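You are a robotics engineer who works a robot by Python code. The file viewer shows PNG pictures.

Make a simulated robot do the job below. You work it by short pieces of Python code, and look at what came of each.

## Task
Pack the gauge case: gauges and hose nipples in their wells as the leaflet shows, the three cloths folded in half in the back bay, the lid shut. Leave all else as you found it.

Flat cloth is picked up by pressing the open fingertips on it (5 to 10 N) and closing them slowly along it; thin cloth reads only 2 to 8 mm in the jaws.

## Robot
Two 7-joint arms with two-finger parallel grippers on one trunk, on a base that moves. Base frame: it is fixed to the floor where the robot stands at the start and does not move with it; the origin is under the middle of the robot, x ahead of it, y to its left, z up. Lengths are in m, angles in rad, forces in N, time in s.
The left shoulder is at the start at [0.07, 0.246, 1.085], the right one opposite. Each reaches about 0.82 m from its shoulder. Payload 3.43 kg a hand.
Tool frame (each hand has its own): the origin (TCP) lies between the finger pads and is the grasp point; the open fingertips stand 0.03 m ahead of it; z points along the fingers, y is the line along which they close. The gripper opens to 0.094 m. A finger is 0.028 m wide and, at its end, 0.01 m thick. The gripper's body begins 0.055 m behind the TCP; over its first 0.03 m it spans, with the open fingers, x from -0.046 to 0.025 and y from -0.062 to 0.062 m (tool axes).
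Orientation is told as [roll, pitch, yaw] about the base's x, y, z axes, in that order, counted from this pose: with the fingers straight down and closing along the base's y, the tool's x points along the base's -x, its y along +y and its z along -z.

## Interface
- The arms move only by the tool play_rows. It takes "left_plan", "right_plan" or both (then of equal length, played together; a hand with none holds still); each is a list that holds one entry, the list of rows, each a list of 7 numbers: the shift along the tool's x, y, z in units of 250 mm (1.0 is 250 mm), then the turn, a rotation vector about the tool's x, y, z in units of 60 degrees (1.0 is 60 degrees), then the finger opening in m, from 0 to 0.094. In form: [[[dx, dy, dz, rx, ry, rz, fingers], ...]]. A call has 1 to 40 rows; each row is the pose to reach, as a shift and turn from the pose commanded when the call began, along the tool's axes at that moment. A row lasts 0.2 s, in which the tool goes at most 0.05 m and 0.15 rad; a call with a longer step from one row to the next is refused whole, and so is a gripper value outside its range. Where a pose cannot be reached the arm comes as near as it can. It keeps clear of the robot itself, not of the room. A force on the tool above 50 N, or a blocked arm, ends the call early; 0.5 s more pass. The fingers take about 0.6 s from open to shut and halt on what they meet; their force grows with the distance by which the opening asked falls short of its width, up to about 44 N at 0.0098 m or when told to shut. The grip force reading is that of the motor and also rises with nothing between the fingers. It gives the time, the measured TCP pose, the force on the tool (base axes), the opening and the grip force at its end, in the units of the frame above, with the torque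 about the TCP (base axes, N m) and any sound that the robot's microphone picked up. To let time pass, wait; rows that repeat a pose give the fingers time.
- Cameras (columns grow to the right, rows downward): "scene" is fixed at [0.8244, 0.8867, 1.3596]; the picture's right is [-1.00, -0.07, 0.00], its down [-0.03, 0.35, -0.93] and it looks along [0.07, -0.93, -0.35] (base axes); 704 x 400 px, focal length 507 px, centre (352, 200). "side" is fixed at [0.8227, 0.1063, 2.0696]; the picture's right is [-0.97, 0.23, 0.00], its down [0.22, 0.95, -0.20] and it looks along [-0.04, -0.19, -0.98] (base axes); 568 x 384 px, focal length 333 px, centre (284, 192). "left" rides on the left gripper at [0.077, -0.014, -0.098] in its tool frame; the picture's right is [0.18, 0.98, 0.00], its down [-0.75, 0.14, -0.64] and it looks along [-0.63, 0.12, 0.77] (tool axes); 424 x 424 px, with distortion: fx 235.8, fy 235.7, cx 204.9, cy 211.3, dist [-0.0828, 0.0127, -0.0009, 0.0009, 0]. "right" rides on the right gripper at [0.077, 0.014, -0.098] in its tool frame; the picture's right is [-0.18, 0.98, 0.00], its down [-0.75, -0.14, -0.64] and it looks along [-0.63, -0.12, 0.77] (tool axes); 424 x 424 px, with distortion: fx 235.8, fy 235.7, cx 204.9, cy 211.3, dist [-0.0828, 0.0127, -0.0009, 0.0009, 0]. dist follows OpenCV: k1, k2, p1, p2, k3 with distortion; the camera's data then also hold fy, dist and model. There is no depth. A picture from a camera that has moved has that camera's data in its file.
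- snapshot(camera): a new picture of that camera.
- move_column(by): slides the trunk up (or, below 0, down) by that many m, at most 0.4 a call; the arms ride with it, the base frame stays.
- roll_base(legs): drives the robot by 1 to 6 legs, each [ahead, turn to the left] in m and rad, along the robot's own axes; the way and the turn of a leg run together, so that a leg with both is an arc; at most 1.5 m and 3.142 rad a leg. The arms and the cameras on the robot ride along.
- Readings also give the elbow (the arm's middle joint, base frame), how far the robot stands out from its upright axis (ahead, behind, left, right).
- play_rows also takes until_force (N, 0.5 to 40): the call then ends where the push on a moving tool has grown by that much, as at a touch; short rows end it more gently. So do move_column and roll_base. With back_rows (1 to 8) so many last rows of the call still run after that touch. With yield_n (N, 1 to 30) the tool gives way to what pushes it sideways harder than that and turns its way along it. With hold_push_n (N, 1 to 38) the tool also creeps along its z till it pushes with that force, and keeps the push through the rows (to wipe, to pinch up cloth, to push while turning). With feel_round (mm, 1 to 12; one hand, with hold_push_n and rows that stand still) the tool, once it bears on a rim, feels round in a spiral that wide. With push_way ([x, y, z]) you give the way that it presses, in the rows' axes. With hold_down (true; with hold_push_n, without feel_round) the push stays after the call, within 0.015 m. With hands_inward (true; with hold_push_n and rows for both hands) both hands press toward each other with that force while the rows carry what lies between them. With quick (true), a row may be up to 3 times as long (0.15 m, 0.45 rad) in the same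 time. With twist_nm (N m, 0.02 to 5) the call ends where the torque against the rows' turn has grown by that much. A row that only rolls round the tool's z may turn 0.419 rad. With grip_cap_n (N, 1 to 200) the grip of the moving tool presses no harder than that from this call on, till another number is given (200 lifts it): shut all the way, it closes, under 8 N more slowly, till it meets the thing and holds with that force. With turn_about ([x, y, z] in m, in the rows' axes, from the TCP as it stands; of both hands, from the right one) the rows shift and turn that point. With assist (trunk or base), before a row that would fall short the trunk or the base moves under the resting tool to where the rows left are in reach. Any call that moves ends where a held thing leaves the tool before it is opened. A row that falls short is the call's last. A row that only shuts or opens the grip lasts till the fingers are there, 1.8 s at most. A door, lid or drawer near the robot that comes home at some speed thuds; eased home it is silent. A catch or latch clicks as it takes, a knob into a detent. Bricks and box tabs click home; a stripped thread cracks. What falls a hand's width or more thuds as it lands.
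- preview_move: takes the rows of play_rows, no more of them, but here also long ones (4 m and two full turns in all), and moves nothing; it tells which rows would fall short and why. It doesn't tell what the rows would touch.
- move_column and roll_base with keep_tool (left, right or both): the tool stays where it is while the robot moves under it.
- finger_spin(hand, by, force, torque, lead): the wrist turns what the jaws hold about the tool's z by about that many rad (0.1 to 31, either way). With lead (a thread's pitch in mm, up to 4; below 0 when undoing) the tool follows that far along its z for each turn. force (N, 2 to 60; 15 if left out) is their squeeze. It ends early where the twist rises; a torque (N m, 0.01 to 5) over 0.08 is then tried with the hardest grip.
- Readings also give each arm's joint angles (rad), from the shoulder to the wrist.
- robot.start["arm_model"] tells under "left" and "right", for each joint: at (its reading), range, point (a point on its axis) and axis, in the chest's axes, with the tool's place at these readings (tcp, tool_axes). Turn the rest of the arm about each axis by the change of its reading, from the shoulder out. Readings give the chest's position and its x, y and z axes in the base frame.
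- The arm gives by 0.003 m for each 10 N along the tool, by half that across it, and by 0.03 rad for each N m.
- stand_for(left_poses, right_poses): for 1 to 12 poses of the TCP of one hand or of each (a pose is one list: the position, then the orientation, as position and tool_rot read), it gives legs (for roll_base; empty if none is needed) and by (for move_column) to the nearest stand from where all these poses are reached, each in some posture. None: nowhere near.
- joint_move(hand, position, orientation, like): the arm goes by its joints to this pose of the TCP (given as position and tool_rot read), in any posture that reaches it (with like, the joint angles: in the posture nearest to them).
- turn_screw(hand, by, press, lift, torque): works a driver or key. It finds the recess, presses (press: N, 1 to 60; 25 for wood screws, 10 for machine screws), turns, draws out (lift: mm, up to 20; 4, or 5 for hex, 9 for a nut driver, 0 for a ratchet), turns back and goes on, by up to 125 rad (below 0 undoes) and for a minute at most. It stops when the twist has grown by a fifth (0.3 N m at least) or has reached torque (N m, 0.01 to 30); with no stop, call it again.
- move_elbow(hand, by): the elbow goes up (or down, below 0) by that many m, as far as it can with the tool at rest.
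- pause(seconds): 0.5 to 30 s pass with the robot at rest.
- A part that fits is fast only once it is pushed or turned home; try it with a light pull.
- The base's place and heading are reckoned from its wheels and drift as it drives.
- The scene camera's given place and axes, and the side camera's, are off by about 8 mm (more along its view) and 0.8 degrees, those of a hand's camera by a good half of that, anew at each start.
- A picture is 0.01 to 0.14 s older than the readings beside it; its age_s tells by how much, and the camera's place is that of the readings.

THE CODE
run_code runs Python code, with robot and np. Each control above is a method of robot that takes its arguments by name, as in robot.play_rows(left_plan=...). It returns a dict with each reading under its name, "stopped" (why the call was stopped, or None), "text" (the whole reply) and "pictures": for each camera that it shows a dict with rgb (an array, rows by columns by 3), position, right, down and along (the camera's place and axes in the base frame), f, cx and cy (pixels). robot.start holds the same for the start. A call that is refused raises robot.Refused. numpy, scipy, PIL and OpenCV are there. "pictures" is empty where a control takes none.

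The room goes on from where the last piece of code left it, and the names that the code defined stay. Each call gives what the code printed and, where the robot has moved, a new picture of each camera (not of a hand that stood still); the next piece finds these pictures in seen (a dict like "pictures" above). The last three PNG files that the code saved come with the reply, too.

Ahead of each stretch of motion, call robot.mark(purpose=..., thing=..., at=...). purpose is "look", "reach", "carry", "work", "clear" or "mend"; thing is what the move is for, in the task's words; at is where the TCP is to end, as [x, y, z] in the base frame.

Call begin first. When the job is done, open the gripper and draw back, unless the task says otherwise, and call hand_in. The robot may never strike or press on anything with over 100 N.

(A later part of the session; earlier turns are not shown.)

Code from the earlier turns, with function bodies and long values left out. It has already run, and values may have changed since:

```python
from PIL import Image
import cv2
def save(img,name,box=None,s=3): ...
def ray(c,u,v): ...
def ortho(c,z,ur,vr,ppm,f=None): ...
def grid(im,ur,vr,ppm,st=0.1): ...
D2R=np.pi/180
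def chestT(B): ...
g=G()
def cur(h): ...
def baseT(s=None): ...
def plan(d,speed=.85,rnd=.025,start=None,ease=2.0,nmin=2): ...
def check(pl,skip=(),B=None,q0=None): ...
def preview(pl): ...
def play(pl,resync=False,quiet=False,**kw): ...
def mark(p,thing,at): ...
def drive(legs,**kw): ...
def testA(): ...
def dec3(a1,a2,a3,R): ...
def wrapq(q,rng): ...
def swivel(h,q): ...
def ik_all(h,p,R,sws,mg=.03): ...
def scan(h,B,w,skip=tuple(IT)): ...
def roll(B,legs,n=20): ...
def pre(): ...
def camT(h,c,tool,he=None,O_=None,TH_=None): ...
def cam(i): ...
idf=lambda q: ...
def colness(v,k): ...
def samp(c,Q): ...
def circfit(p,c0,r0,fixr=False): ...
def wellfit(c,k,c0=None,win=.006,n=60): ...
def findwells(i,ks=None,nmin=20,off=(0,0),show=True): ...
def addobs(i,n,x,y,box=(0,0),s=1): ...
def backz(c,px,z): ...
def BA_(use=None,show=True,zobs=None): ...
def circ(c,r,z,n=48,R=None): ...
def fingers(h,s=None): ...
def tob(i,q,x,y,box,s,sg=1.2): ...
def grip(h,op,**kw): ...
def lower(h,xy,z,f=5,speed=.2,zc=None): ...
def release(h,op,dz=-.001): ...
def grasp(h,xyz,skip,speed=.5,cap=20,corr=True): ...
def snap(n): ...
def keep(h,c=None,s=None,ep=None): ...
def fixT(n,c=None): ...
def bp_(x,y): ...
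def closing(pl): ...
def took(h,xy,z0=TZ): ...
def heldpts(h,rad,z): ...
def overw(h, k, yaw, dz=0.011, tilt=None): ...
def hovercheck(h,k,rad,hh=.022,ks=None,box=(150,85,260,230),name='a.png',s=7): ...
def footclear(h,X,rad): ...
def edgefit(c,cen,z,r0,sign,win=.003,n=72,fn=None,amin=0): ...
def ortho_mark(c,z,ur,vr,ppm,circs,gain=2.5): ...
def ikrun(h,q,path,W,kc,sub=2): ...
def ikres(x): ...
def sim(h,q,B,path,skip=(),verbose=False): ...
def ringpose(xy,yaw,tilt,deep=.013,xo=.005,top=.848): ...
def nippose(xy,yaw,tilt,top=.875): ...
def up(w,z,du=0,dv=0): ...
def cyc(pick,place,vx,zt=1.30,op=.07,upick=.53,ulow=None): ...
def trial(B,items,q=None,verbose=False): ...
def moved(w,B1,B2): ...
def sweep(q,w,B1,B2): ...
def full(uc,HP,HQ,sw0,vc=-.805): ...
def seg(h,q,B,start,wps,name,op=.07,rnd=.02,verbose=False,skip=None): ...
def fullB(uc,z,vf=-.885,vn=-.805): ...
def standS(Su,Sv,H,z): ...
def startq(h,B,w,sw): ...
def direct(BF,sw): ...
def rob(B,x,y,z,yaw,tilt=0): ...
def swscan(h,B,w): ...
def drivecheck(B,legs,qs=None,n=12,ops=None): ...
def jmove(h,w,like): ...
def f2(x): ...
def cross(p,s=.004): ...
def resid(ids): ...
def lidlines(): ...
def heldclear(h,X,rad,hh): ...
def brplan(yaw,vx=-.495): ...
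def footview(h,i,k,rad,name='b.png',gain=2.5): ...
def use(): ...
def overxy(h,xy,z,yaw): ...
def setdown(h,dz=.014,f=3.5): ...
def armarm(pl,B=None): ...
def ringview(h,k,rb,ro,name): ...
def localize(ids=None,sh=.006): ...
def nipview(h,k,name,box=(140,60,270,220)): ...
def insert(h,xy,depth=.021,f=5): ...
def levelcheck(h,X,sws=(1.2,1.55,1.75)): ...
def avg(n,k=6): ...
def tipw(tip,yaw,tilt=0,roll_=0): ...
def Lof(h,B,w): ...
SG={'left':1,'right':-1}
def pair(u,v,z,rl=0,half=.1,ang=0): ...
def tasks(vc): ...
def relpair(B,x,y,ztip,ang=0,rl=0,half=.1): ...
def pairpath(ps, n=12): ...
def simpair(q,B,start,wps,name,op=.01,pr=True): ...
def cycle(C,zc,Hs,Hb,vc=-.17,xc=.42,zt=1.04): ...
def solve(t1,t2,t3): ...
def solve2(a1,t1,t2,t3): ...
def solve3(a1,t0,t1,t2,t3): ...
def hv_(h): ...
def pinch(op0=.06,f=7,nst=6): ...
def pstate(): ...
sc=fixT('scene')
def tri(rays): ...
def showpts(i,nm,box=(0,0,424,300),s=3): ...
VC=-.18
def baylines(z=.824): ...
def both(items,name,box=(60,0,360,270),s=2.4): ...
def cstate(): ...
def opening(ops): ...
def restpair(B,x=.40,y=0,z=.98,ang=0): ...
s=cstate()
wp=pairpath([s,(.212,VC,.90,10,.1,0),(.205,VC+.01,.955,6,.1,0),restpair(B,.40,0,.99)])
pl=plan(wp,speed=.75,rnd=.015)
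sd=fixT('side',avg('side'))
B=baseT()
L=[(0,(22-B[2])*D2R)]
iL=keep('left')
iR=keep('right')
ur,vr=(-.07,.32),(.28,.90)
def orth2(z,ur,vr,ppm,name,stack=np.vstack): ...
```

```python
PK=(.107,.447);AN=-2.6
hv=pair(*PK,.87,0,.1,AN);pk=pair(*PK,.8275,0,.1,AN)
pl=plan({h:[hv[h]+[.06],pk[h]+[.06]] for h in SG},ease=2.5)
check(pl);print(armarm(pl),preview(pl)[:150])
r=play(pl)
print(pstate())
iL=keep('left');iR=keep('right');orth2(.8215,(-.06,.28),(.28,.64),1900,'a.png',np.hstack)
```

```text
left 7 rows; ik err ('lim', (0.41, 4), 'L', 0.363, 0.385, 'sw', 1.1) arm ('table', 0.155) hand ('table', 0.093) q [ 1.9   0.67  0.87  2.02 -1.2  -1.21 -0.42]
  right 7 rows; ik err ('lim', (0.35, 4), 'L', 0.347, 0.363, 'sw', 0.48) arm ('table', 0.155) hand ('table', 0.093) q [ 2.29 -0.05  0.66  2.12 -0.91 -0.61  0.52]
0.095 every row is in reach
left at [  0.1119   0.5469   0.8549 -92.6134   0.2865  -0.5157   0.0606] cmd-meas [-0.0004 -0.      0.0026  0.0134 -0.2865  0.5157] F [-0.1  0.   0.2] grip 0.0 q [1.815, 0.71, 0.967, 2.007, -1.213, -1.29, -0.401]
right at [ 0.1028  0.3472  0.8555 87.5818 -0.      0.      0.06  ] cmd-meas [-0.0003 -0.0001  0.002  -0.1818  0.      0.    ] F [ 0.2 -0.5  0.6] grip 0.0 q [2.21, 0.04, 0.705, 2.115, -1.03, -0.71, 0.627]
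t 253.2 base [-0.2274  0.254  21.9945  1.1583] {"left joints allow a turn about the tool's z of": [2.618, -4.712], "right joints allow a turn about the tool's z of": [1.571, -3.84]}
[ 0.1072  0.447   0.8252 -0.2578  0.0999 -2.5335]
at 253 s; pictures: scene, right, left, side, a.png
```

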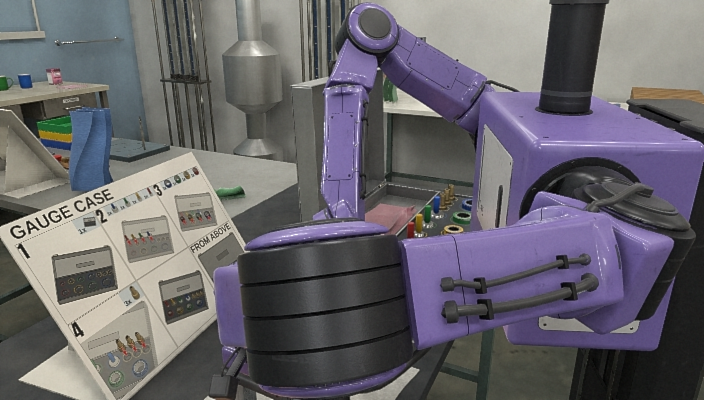

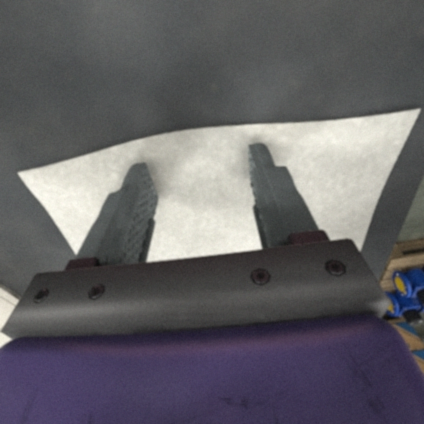

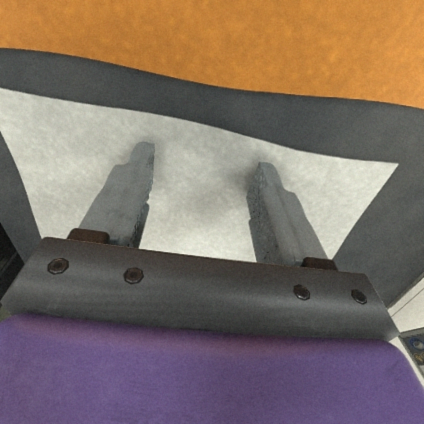

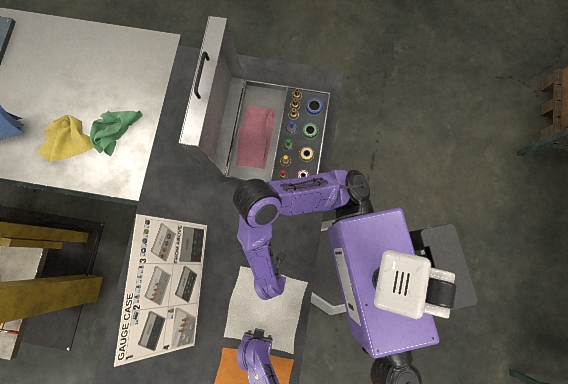

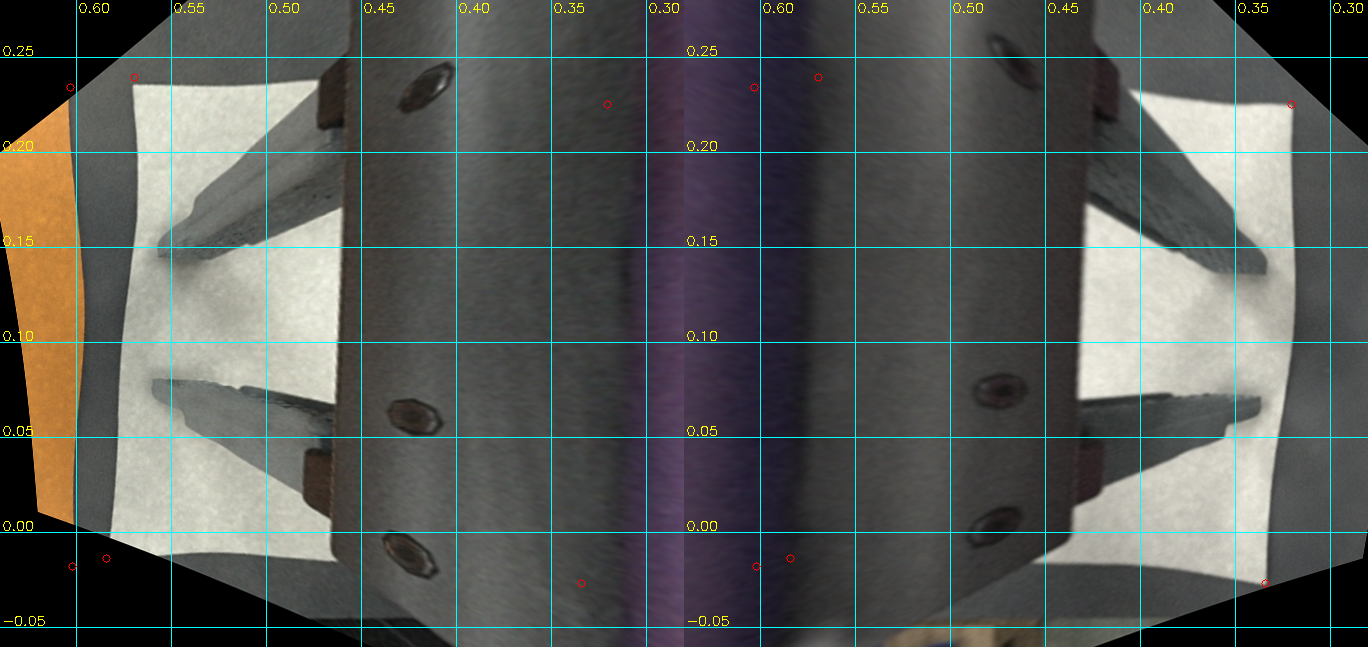

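```python
mark('work','white cloth',pair(*PK,.822,0,.1,AN)['right'])
def pinch(op0=.06,f=7,nst=5):
    ops=[op0]*nst+list(np.linspace(op0,0,10)[1:])
    r=play(opening(ops),resync=True,hold_push_n=f);return r
r=pinch()
iL=keep('left');iR=keep('right');orth2(.8225,(-.06,.28),(.28,.64),1900,'a.png',np.hstack);print(pstate(),sc['position'])
```

```text
resync left [-0.0007 -0.0011 -0.0058]
resync right [-0.0001  0.0005 -0.0061]
left at [  0.1113   0.5456   0.8517 -92.728    0.2865   0.2292   0.0029] cmd-meas [0. 0. 0. 0. 0. 0.] F [ 0.7 -1.5  6.7] grip 37.2 q [1.813, 0.707, 0.956, 2.011, -1.237, -1.269, -0.4]
right at [ 0.1022  0.3476  0.8514 87.5818 -0.      0.      0.0086] cmd-meas [0. 0. 0. 0. 0. 0.] F [0.7 1.  7.4] grip 34.4 q [2.201, 0.026, 0.698, 2.105, -1.033, -0.698, 0.625]
t 258.1 base [-0.2281  0.2533 21.9945  1.1584] {'left_mean force': [0.3, -0.2, 6.28], 'right_mean force': [-0.13, 0.39, 6.2], "left joints allow a turn about the tool's z of": [2.618, -4.887], "right joints allow a turn about the tool's z of": [1.571, -3.84]}
[ 0.1068  0.4465  0.8216  0.1146  0.099  -2.6767] [-0.2247  0.9741  1.3557]
at 258 s; pictures: scene, right, left, side, a.png
```

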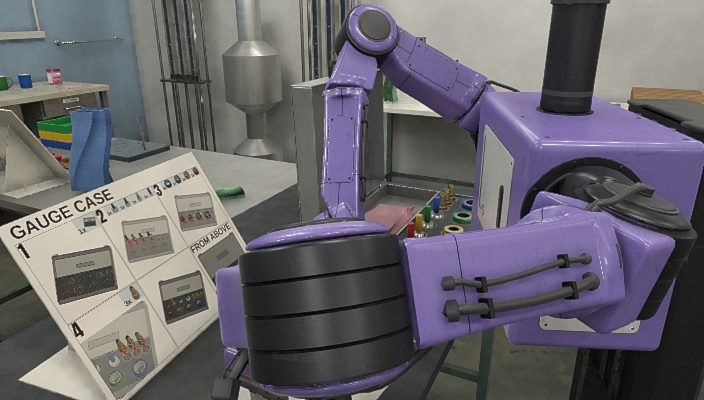

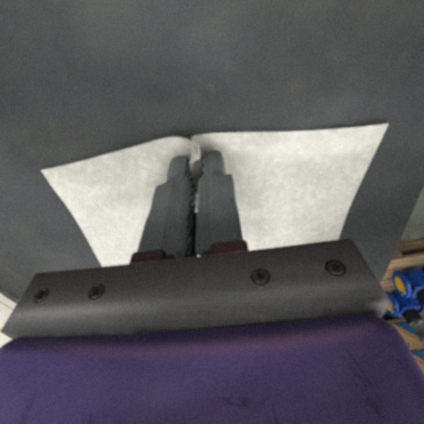

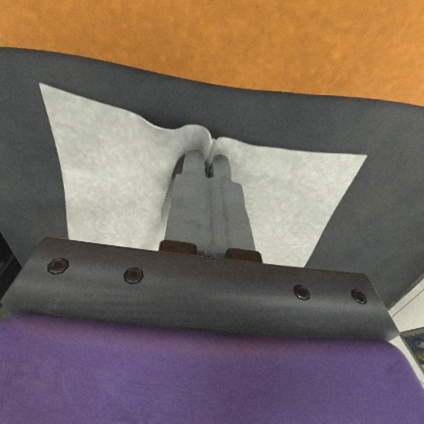

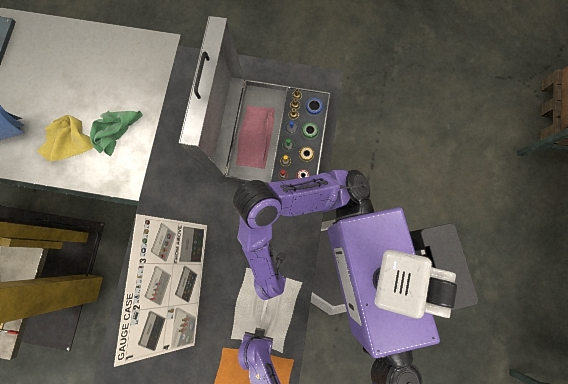

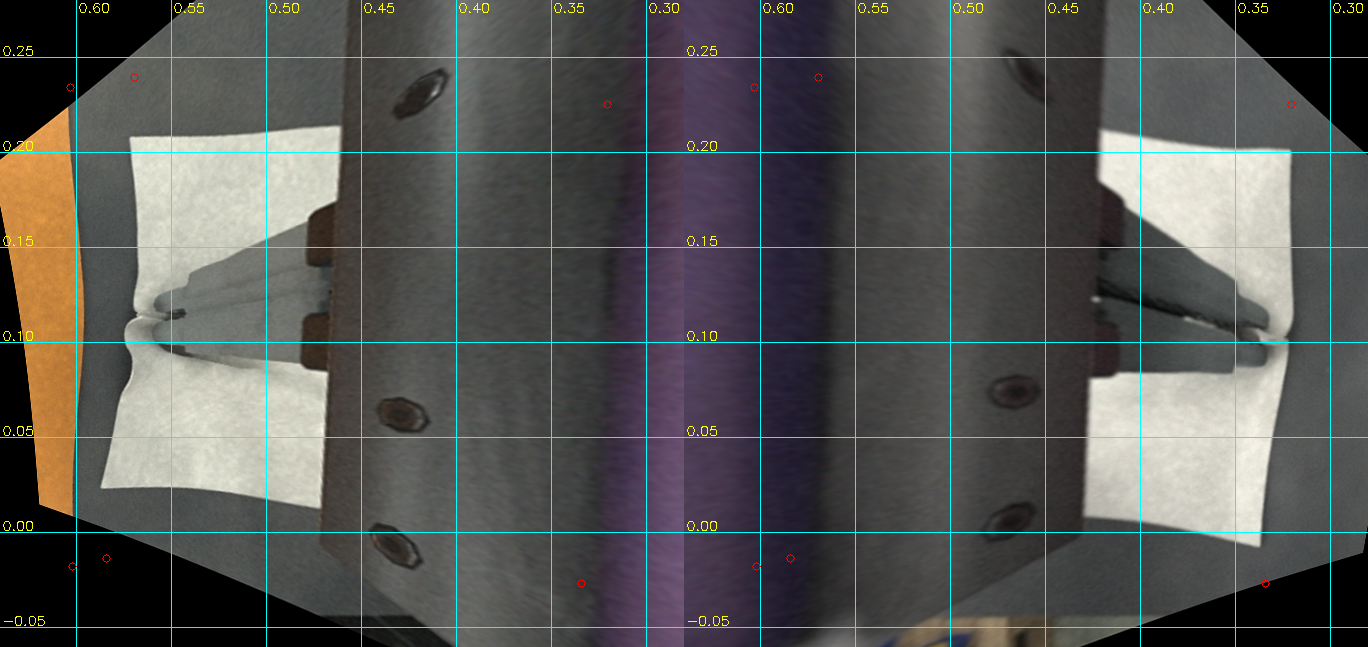

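```python
def zoom2(name,box=(130,90,270,270),s=5):
    ims=[avg(h,4)['rgb'] for h in('left','right')]
    Image.fromarray(np.hstack([np.array(Image.fromarray(x).crop(box).resize(((box[2]-box[0])*s,(box[3]-box[1])*s),Image.BICUBIC)) for x in ims])).save(name)
zoom2('a.png')
sd=fixT('side',avg('side'));save(sd['rgb'],'c.png',(210,255,320,365),8)
```

```text
at 258 s; pictures: a.png, c.png
```

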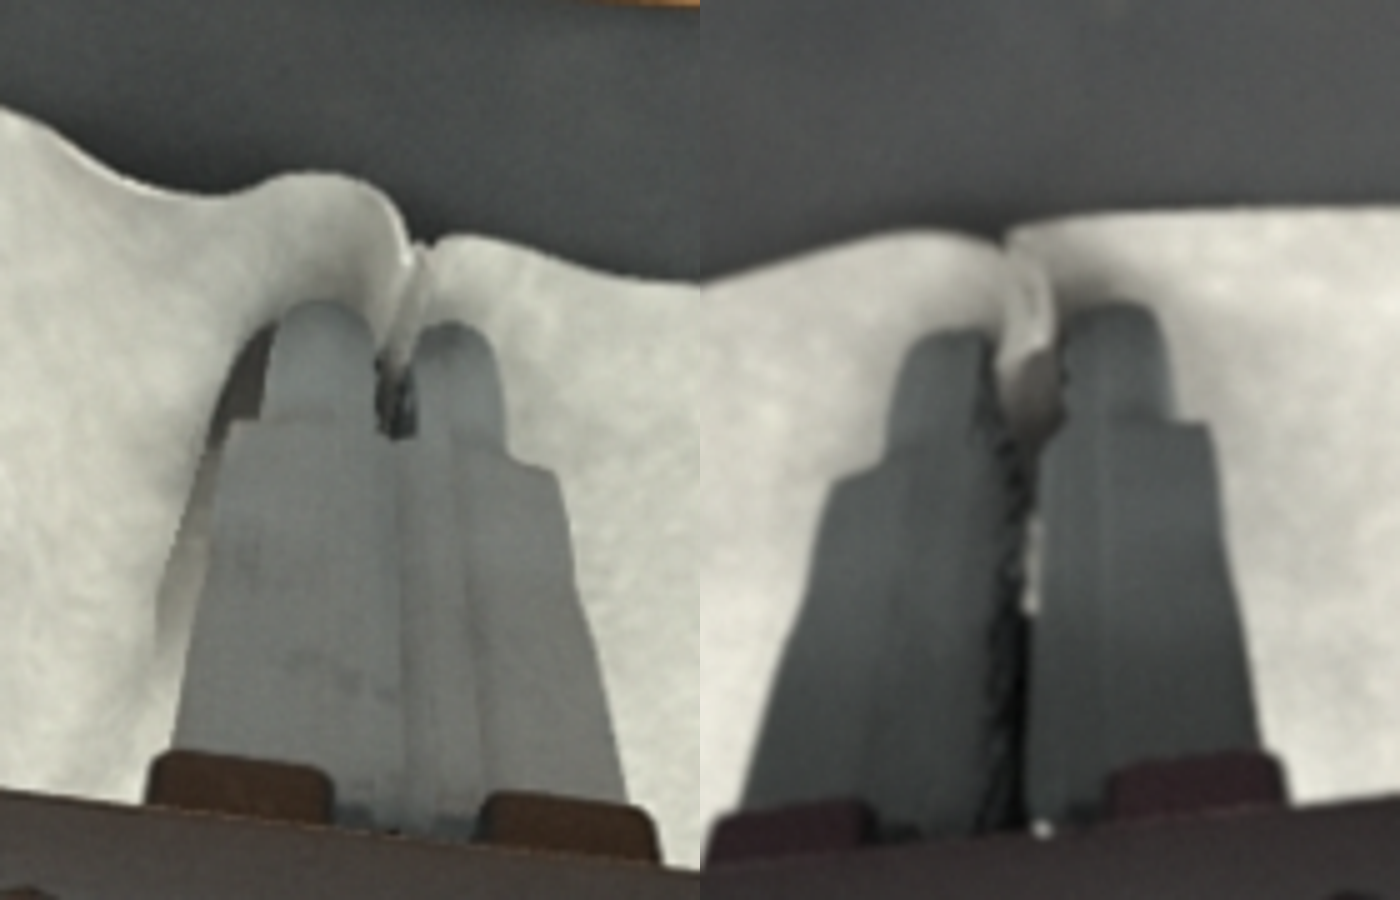

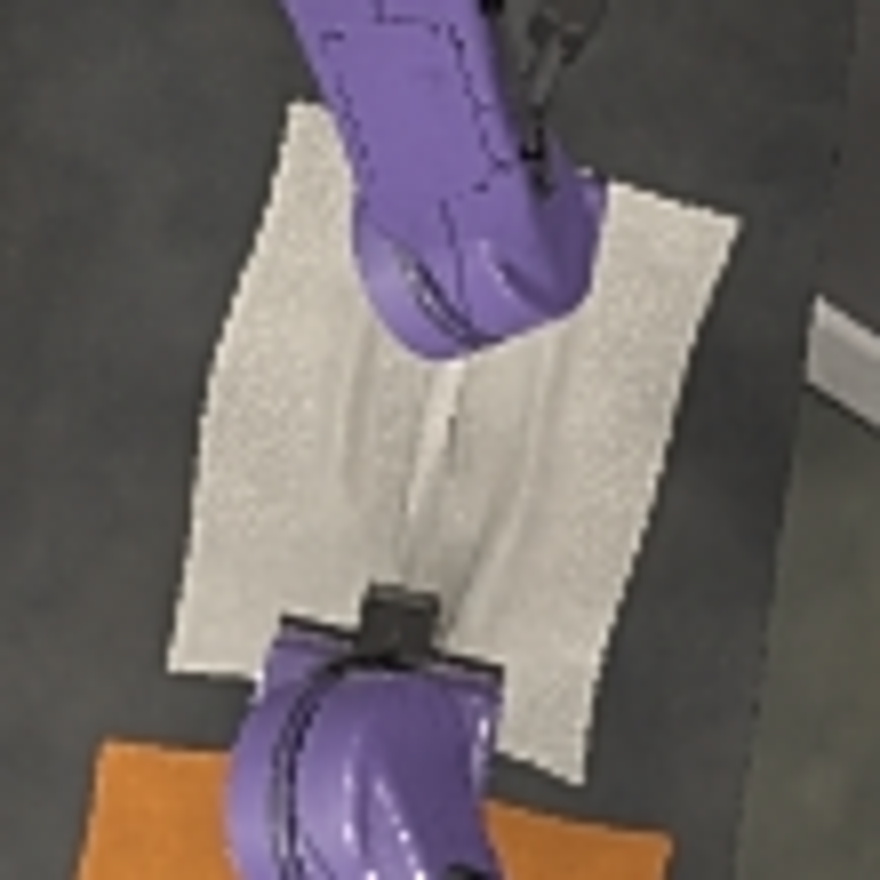

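```python
s=pstate();B=baseT();HF=.0990
cp=list(restpair(B,.40,0,1.045,0));cp[4]=HF
wp=pairpath([s,(s[0],s[1],.935,0,HF,s[5]),cp])
pl=plan(wp,speed=.6,ease=3);check(pl);print(preview(pl)[:100])
mark('carry','white cloth',pair(.315,VC,.95,30)['right'])
r=play(pl)
zoom2('a.png',(130,60,270,220));print(pstate())
B=baseT();L=[(0,(-29-B[2])*D2R)];drivecheck(B,L)
```

```text
left 12 rows; ik err ('lim', (0.43, 4), 'L', 0.367, 0.385, 'sw', 1.13) arm ('table', 0.153) hand ('table', 0.091) q [ 2.24  0.67  1.2   2.05 -0.56 -1.7   0.19]
  right 12 rows; ik err ('lim', (0.34, 4), 'L', 0.344, 0.377, 'sw', 0.96) arm ('table', 0.153) hand ('table', 0.091) q [ 2.42  0.6   1.02  2.05 -0.5  -1.54  0.04]
every row is in reach
left at [  0.1077   0.4957   1.072  -67.9189   0.1719  -0.573    0.0029] cmd-meas [-0.002  -0.0008  0.003  -0.0866 -0.1719  0.573 ] F [ 1.  -1.6 -0.4] grip 37.6 q [2.356, 0.627, 1.073, 2.042, -0.52, -1.59, 0.087]
right at [  0.18     0.3116   1.0728 112.0471  -0.1146  -0.1146   0.0084] cmd-meas [-0.0001 -0.0003  0.0022 -0.0526  0.1146  0.1146] F [-1.   2.1 -0.9] grip 32.8 q [2.491, 0.564, 0.948, 2.056, -0.473, -1.477, -0.014]
t 260.9 base [-0.2271  0.2538 21.9945  1.1586] {"left joints allow a turn about the tool's z of": [4.014, -3.665], "right joints allow a turn about the tool's z of": [3.665, -4.014]}
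[ 0.1438  0.4035  1.0424 -0.2292  0.0988 21.5291]
end [ -0.227   0.254 -29.   ] {'column': 0.176, 'chest': 0.189, 'right arm lid': 0.184, 'right hand lid': 0.164, 'left arm lid': 0.189, 'left hand lid': 0.174, 'right hand rp_': 0.144}
at 261 s; pictures: scene, right, left, side, a.png
```

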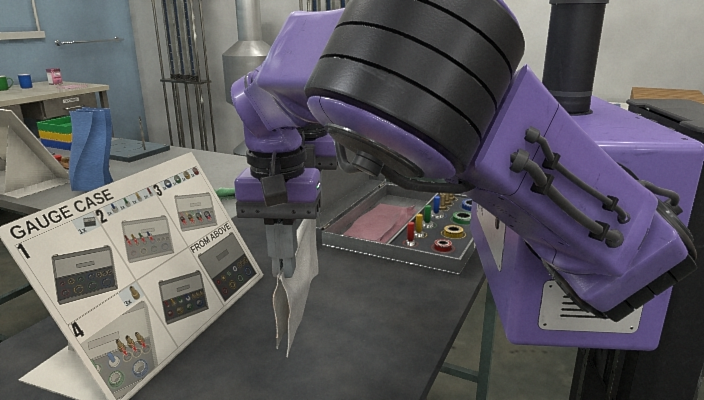

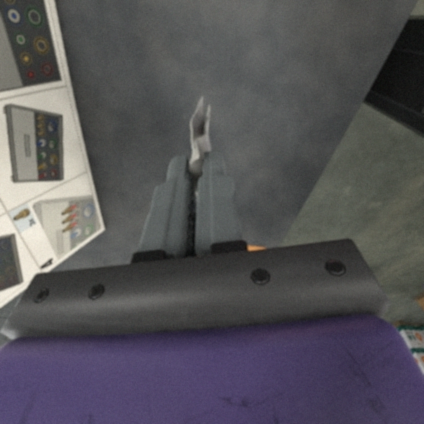

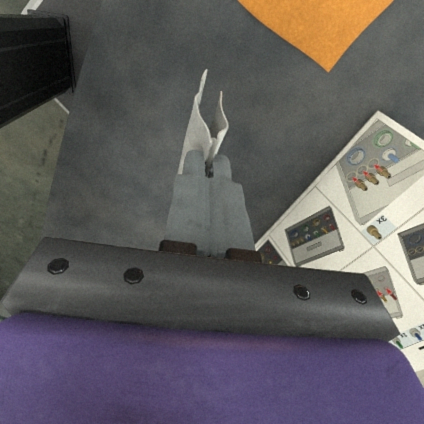

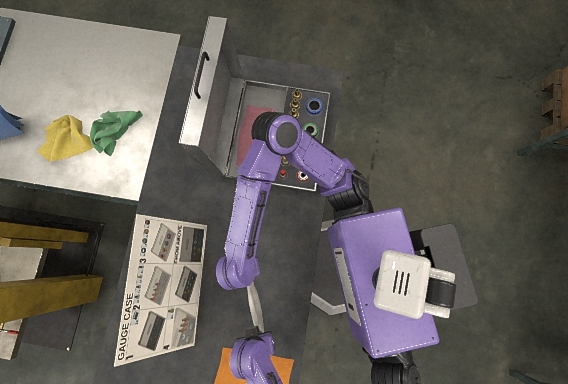

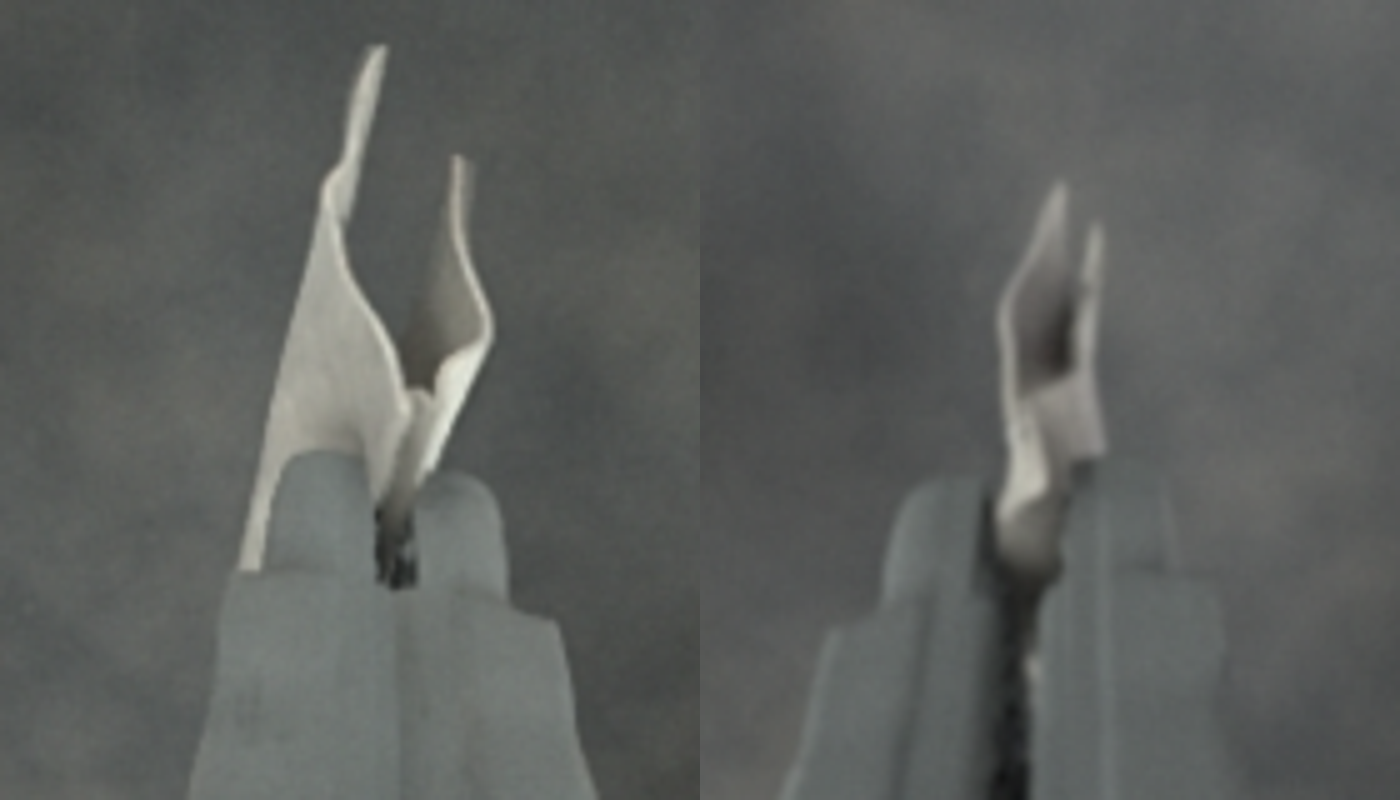

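```python
sc=fixT('scene',avg('scene'));iL=keep('left')
print(tri([ray(sc,286.5,357),ray(cam(iL),205.5,68.5)]),tri([ray(sc,277.5,349),ray(cam(iL),221.5,90.5)]))
save(sc['rgb'],'b.png',(315,175,445,265),9)
r=drive(L)
g.ep+=1;g.EP[g.ep]=(g.O.copy(),g.TH)
iL=keep('left');iR=keep('right');showpts(iR,'a.png',(0,0,424,260),2.5)
```

```text
(array([0.0865, 0.5325, 0.9431]), [0.0012, 0.0012]) (array([0.107 , 0.5247, 0.943 ]), [0.0001, 0.0001])
left at [   0.1713    0.1432    1.0719 -119.3706   -0.       -0.6303    0.0028] cmd-meas [-0.0019  0.0011  0.003  -0.0868 -0.1718  0.5727] F [-0.8 -1.8 -0.2] grip 37.0 q [2.358, 0.621, 1.072, 2.04, -0.518, -1.592, 0.084]
right at [ 0.0729 -0.0281  1.0721 60.7674 -0.1146 -0.1146  0.0083] cmd-meas [-0.0003 -0.0001  0.0022 -0.0526  0.1146  0.1146] F [ 0.7  1.9 -0.6] grip 33.5 q [2.489, 0.562, 0.946, 2.056, -0.475, -1.475, -0.014]
t 264.2 base [ -0.2272   0.2535 -29.2452   1.1586]
at 264 s; pictures: scene, right, left, side, b.png, a.png
```

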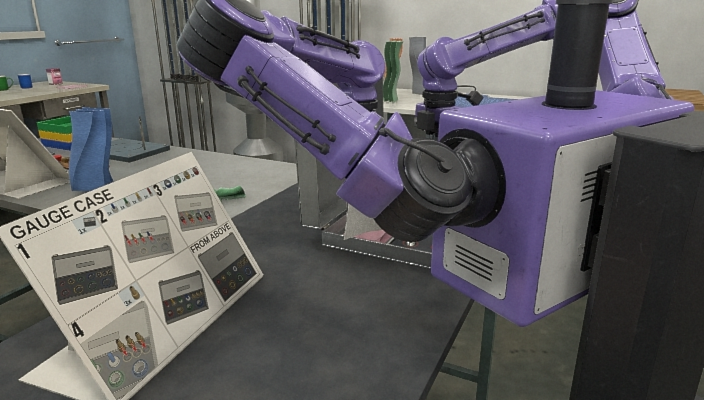

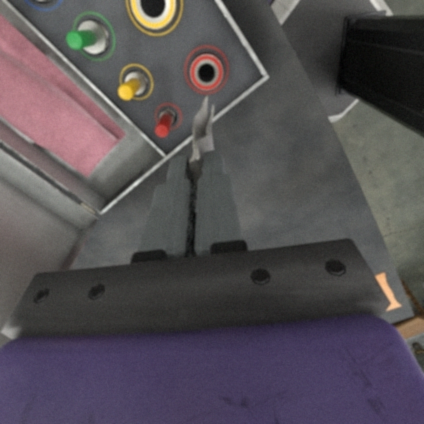

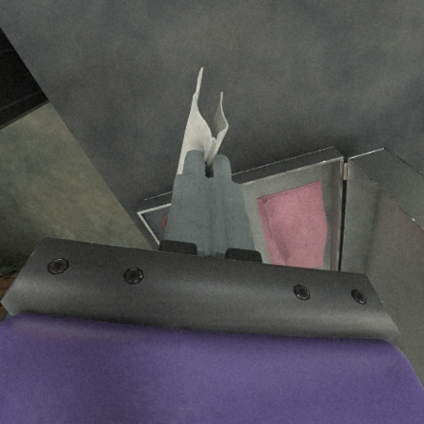

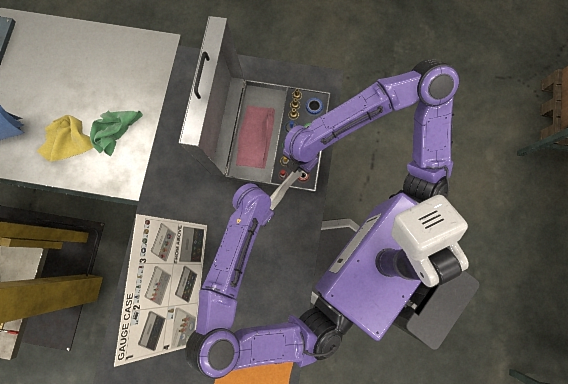

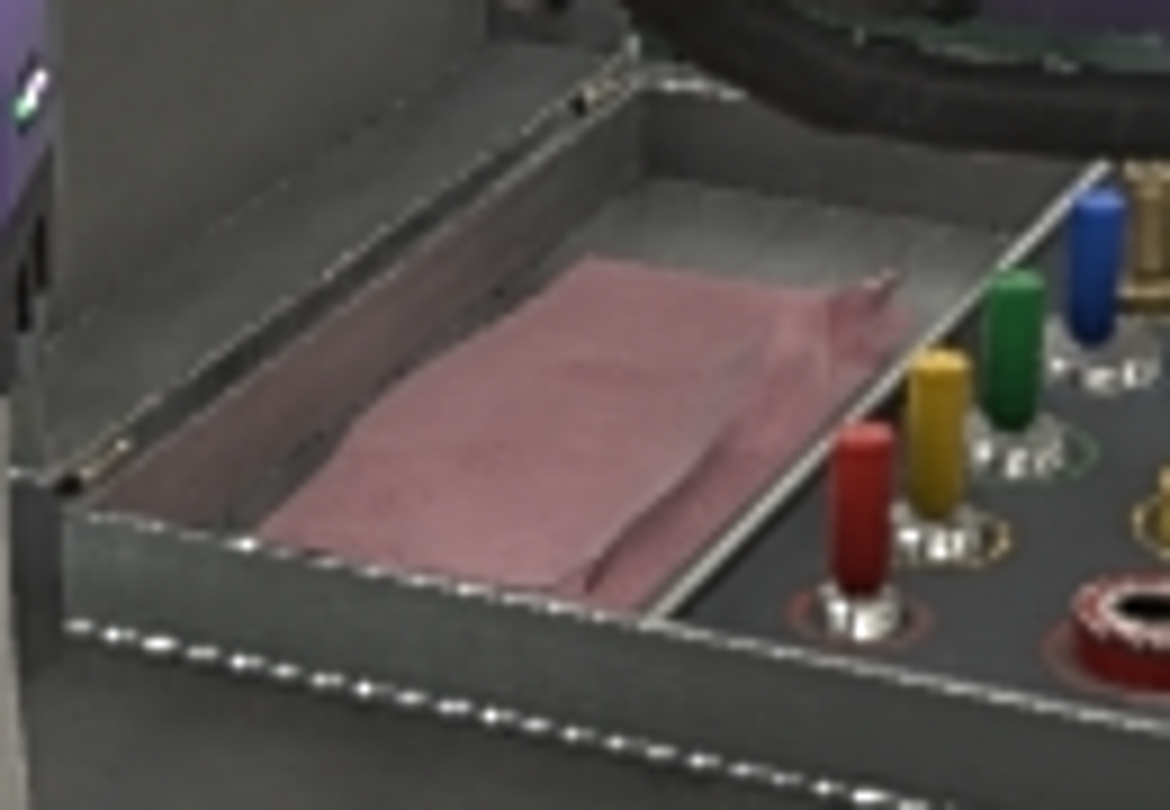

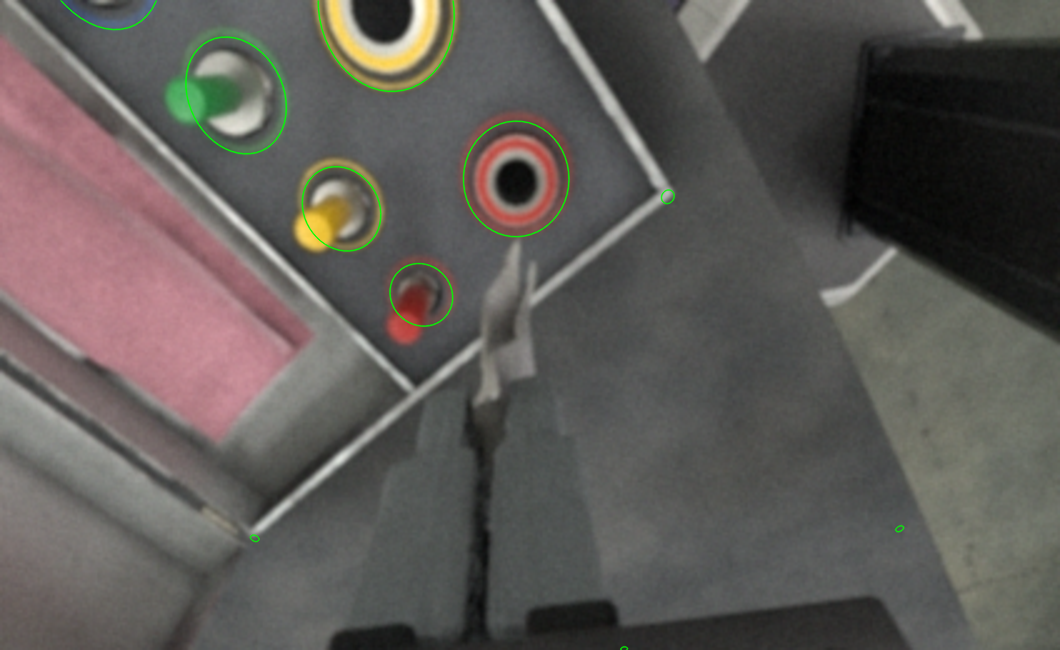

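```python
s=cstate();HF=.0988
wp=pairpath([s,(.235,-.125,1.035,16,HF,-5),(.30,VC,.99,27,HF,0),(.314,VC,.946,29,HF,0)])
pl=plan(wp,speed=.6,ease=3);check(pl);print(armarm(pl),preview(pl)[:100])
r=play(pl)
iL=keep('left');iR=keep('right');print(pstate())
both(baylines(.838),'a.png')
```

```text
left 16 rows; ik err ('lim', (0.2, 2), 'L', 0.379, 0.575, 'sw', 0.75) arm ('lid', 0.089) hand ('lid', 0.021) q [ 1.93 -0.2   0.89  1.01 -0.96 -1.41  0.49]
  right 16 rows; ik err ('lim', (0.47, 4), 'L', 0.378, 0.57, 'sw', 1.0) arm ('lid', 0.089) hand ('lid', 0.021) q [ 1.87  0.48  0.92  1.05 -0.76 -0.91 -1.46]
0.095 every row is in reach
left at [  0.301   -0.0818   0.9675 -89.8632  -0.      28.3041   0.0027] cmd-meas [-0.0015  0.0006  0.0047 -0.1368  0.      0.6959] F [-1.6 -0.6  0.4] grip 37.6 q [1.957, -0.237, 0.819, 0.997, -0.888, -1.356, 0.447]
right at [  0.3003  -0.2782   0.971   90.0455  -0.1146 -29.2208   0.0081] cmd-meas [-0.0008 -0.0006  0.0012 -0.0455  0.1146  0.2208] F [-0.1  2.8 -1. ] grip 32.2 q [1.766, 0.532, 1.127, 1.056, -0.948, -0.995, -1.382]
t 268.0 base [ -0.227    0.2537 -29.2452   1.1587] {"left joints allow a turn about the tool's z of": [3.491, -1.571], "right joints allow a turn about the tool's z of": [5.236, -1.745]}
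[ 0.3151 -0.18    0.943  28.7625  0.0983 -0.0857]
at 268 s; pictures: scene, right, left, side, a.png
```

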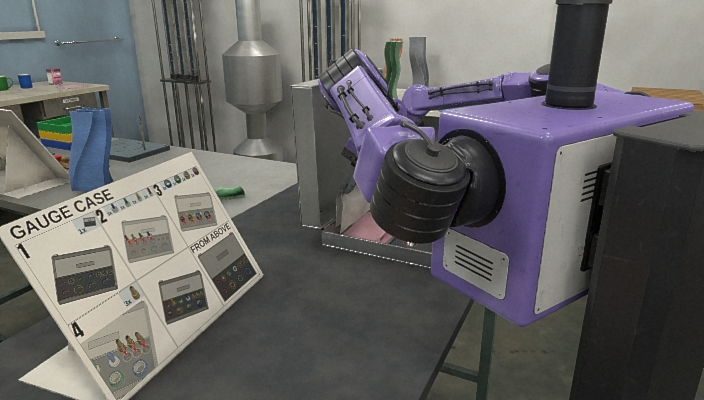

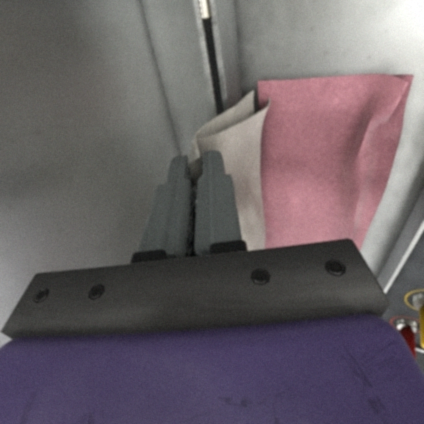

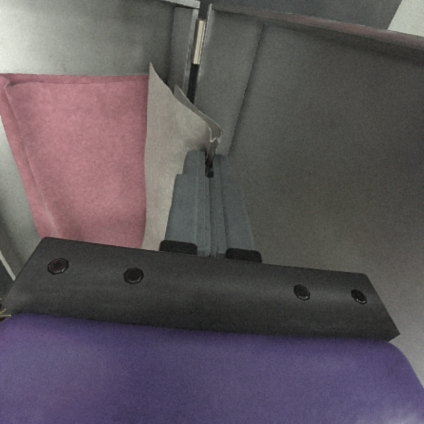

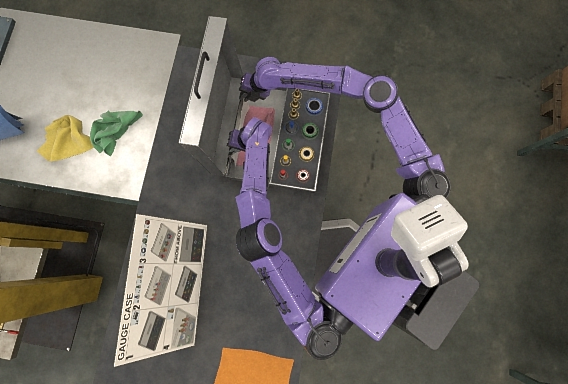

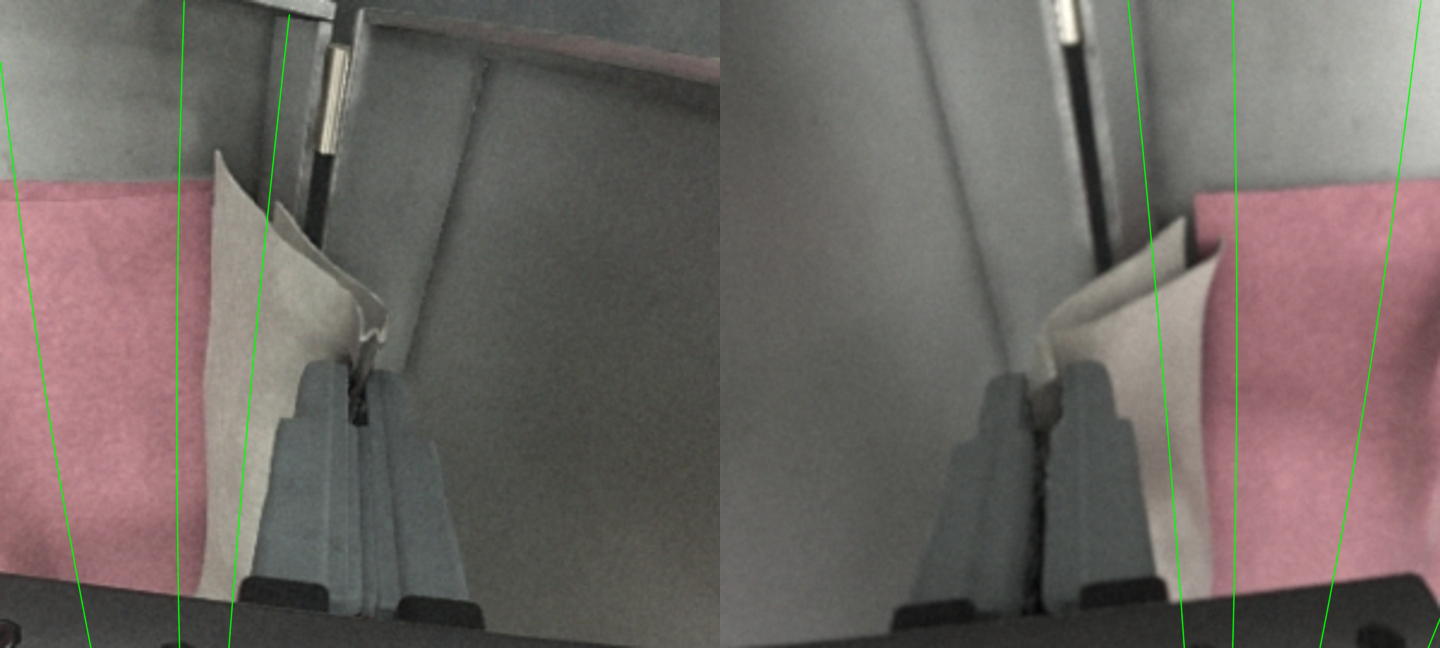

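```python
wp=pairpath([cstate(),(.313,VC,.932,29,HF,0),(.297,VC,.918,28,HF,0),(.260,VC,.889,23,HF,0),(.213,VC,.854,14,HF,0)])
pl=plan(wp,speed=.3,rnd=.006,ease=2);check(pl);print(preview(pl)[:100])
mark('carry','white cloth',wp['right'][-1])
r=play(pl)
iL=keep('left');iR=keep('right');print(pstate())
both(baylines(.830),'a.png')
```

```text
left 11 rows; ik err ('lim', (0.17, 2), 'L', 0.563, 0.575, 'sw', 0.86) arm ('lid', 0.089) hand ('lid', 0.021) q [ 1.8  -0.22  0.93  1.11 -0.9  -1.33  0.54]
  right 11 rows; ik err ('lim', (0.93, 2), 'L', 0.536, 0.57, 'sw', 0.98) arm ('lid', 0.089) hand ('lid', 0.021) q [ 1.84  0.61  0.84  1.28 -0.88 -1.01 -1.33]
every row is in reach
left at [  0.2067  -0.0822   0.8798 -90.0351  -0.1146  13.4072   0.0027] cmd-meas [-0.001   0.001   0.0033  0.0351  0.1146  0.5928] F [-0.4 -1.2  0.4] grip 36.9 q [1.84, -0.267, 0.845, 1.087, -0.803, -1.264, 0.485]
right at [  0.2061  -0.2787   0.8818  90.1601  -0.1146 -14.0948   0.0082] cmd-meas [-0.0004 -0.0001  0.0013 -0.1601  0.1146  0.0948] F [ 0.3  2.  -0.5] grip 33.5 q [1.749, 0.665, 0.998, 1.281, -0.997, -1.091, -1.269]
t 271.0 base [ -0.2271   0.2536 -29.2418   1.1595] {"left joints allow a turn about the tool's z of": [3.665, -1.396], "right joints allow a turn about the tool's z of": [5.236, -1.745]}
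[ 0.2136 -0.1804  0.8517 13.751   0.0983 -0.0678]
at 271 s; pictures: scene, right, left, side, a.png
```

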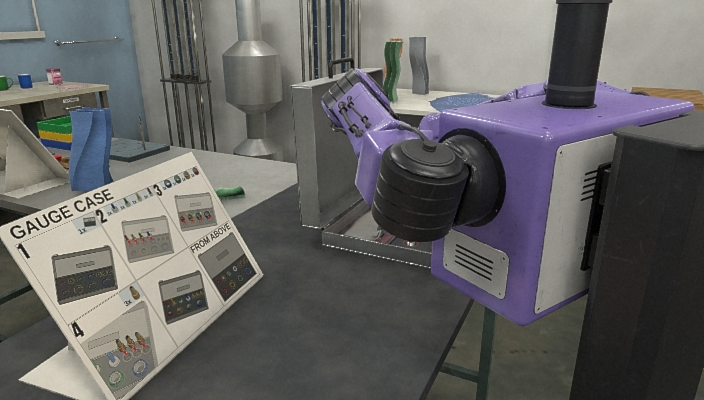

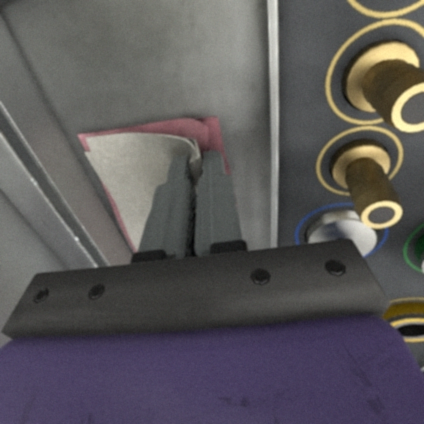

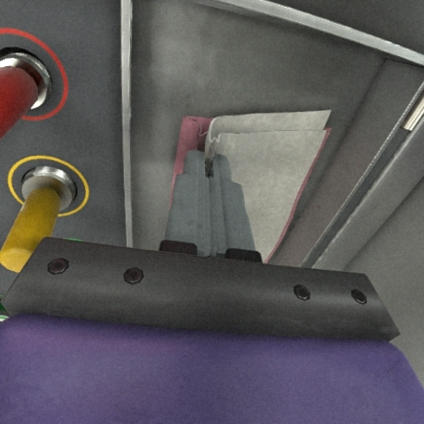

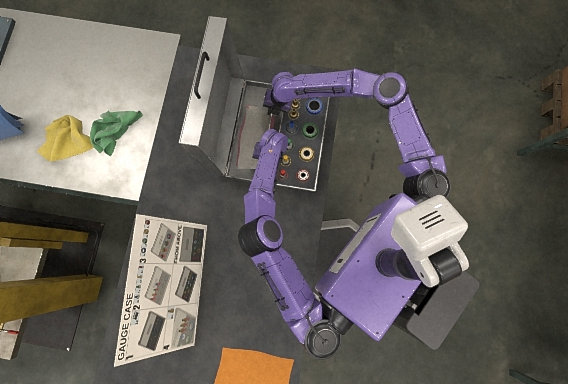

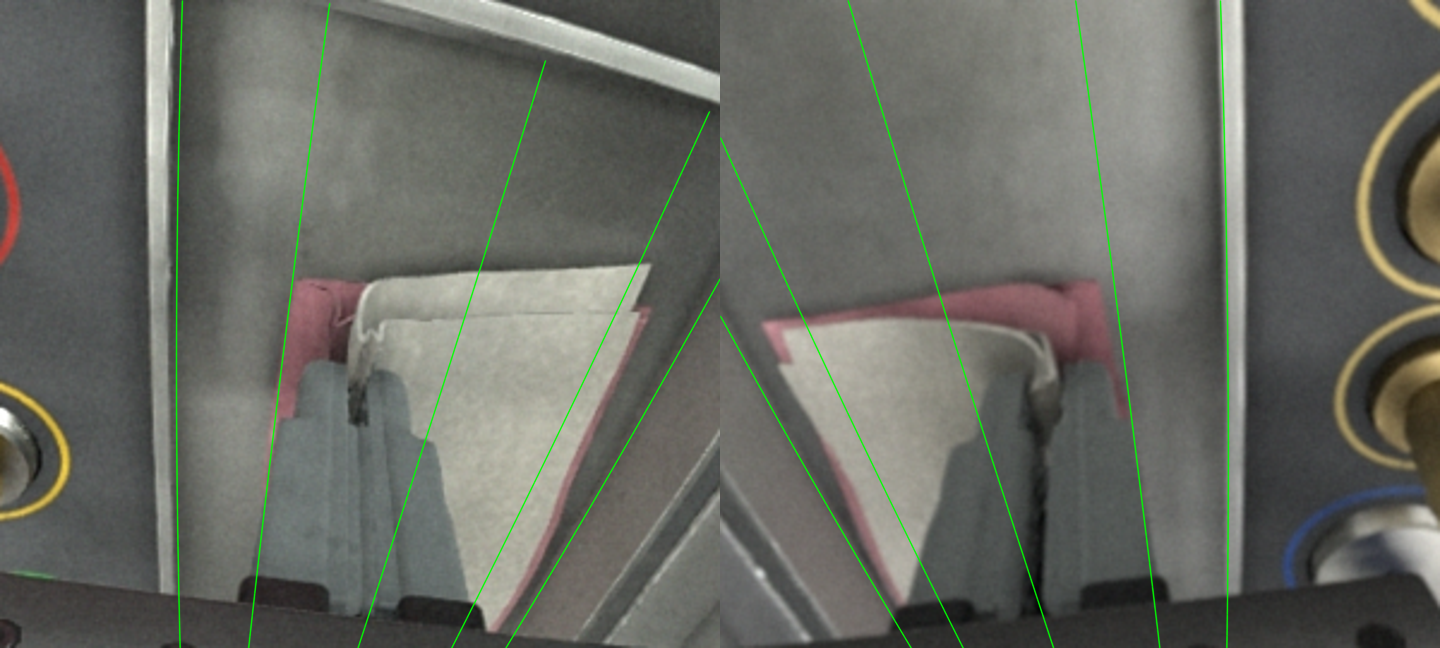

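```python
mark('clear','white cloth',pair(.205,VC,.92,8)['right'])
r=play(opening([.022,.044]))
iL=keep('left');iR=keep('right')
both(baylines(.830),'a.png')
```

```text
left at [  0.2065  -0.0814   0.8792 -90.0351  -0.2292  13.4072   0.0437] cmd-meas [-0.0007  0.0002  0.0039  0.0351  0.2292  0.5928] F [-0.7  0.2  0.2] grip 0.1 q [1.834, -0.257, 0.86, 1.093, -0.82, -1.276, 0.496]
right at [  0.2063  -0.2794   0.8813  90.1601  -0.1146 -14.0948   0.0442] cmd-meas [-0.0006  0.0006  0.0018 -0.1601  0.1146  0.0948] F [ 0.7  0.4 -0.3] grip 0.1 q [1.749, 0.665, 0.998, 1.279, -0.993, -1.093, -1.271]
t 271.9 base [ -0.227    0.2535 -29.2418   1.1582] {'left_mean force': [-0.32, 0.47, 0.19], 'right_mean force': [0.6, 0.5, -0.55], "left joints allow a turn about the tool's z of": [3.665, -1.396], "right joints allow a turn about the tool's z of": [5.236, -1.745]}
at 272 s; pictures: scene, right, left, side, a.png
```

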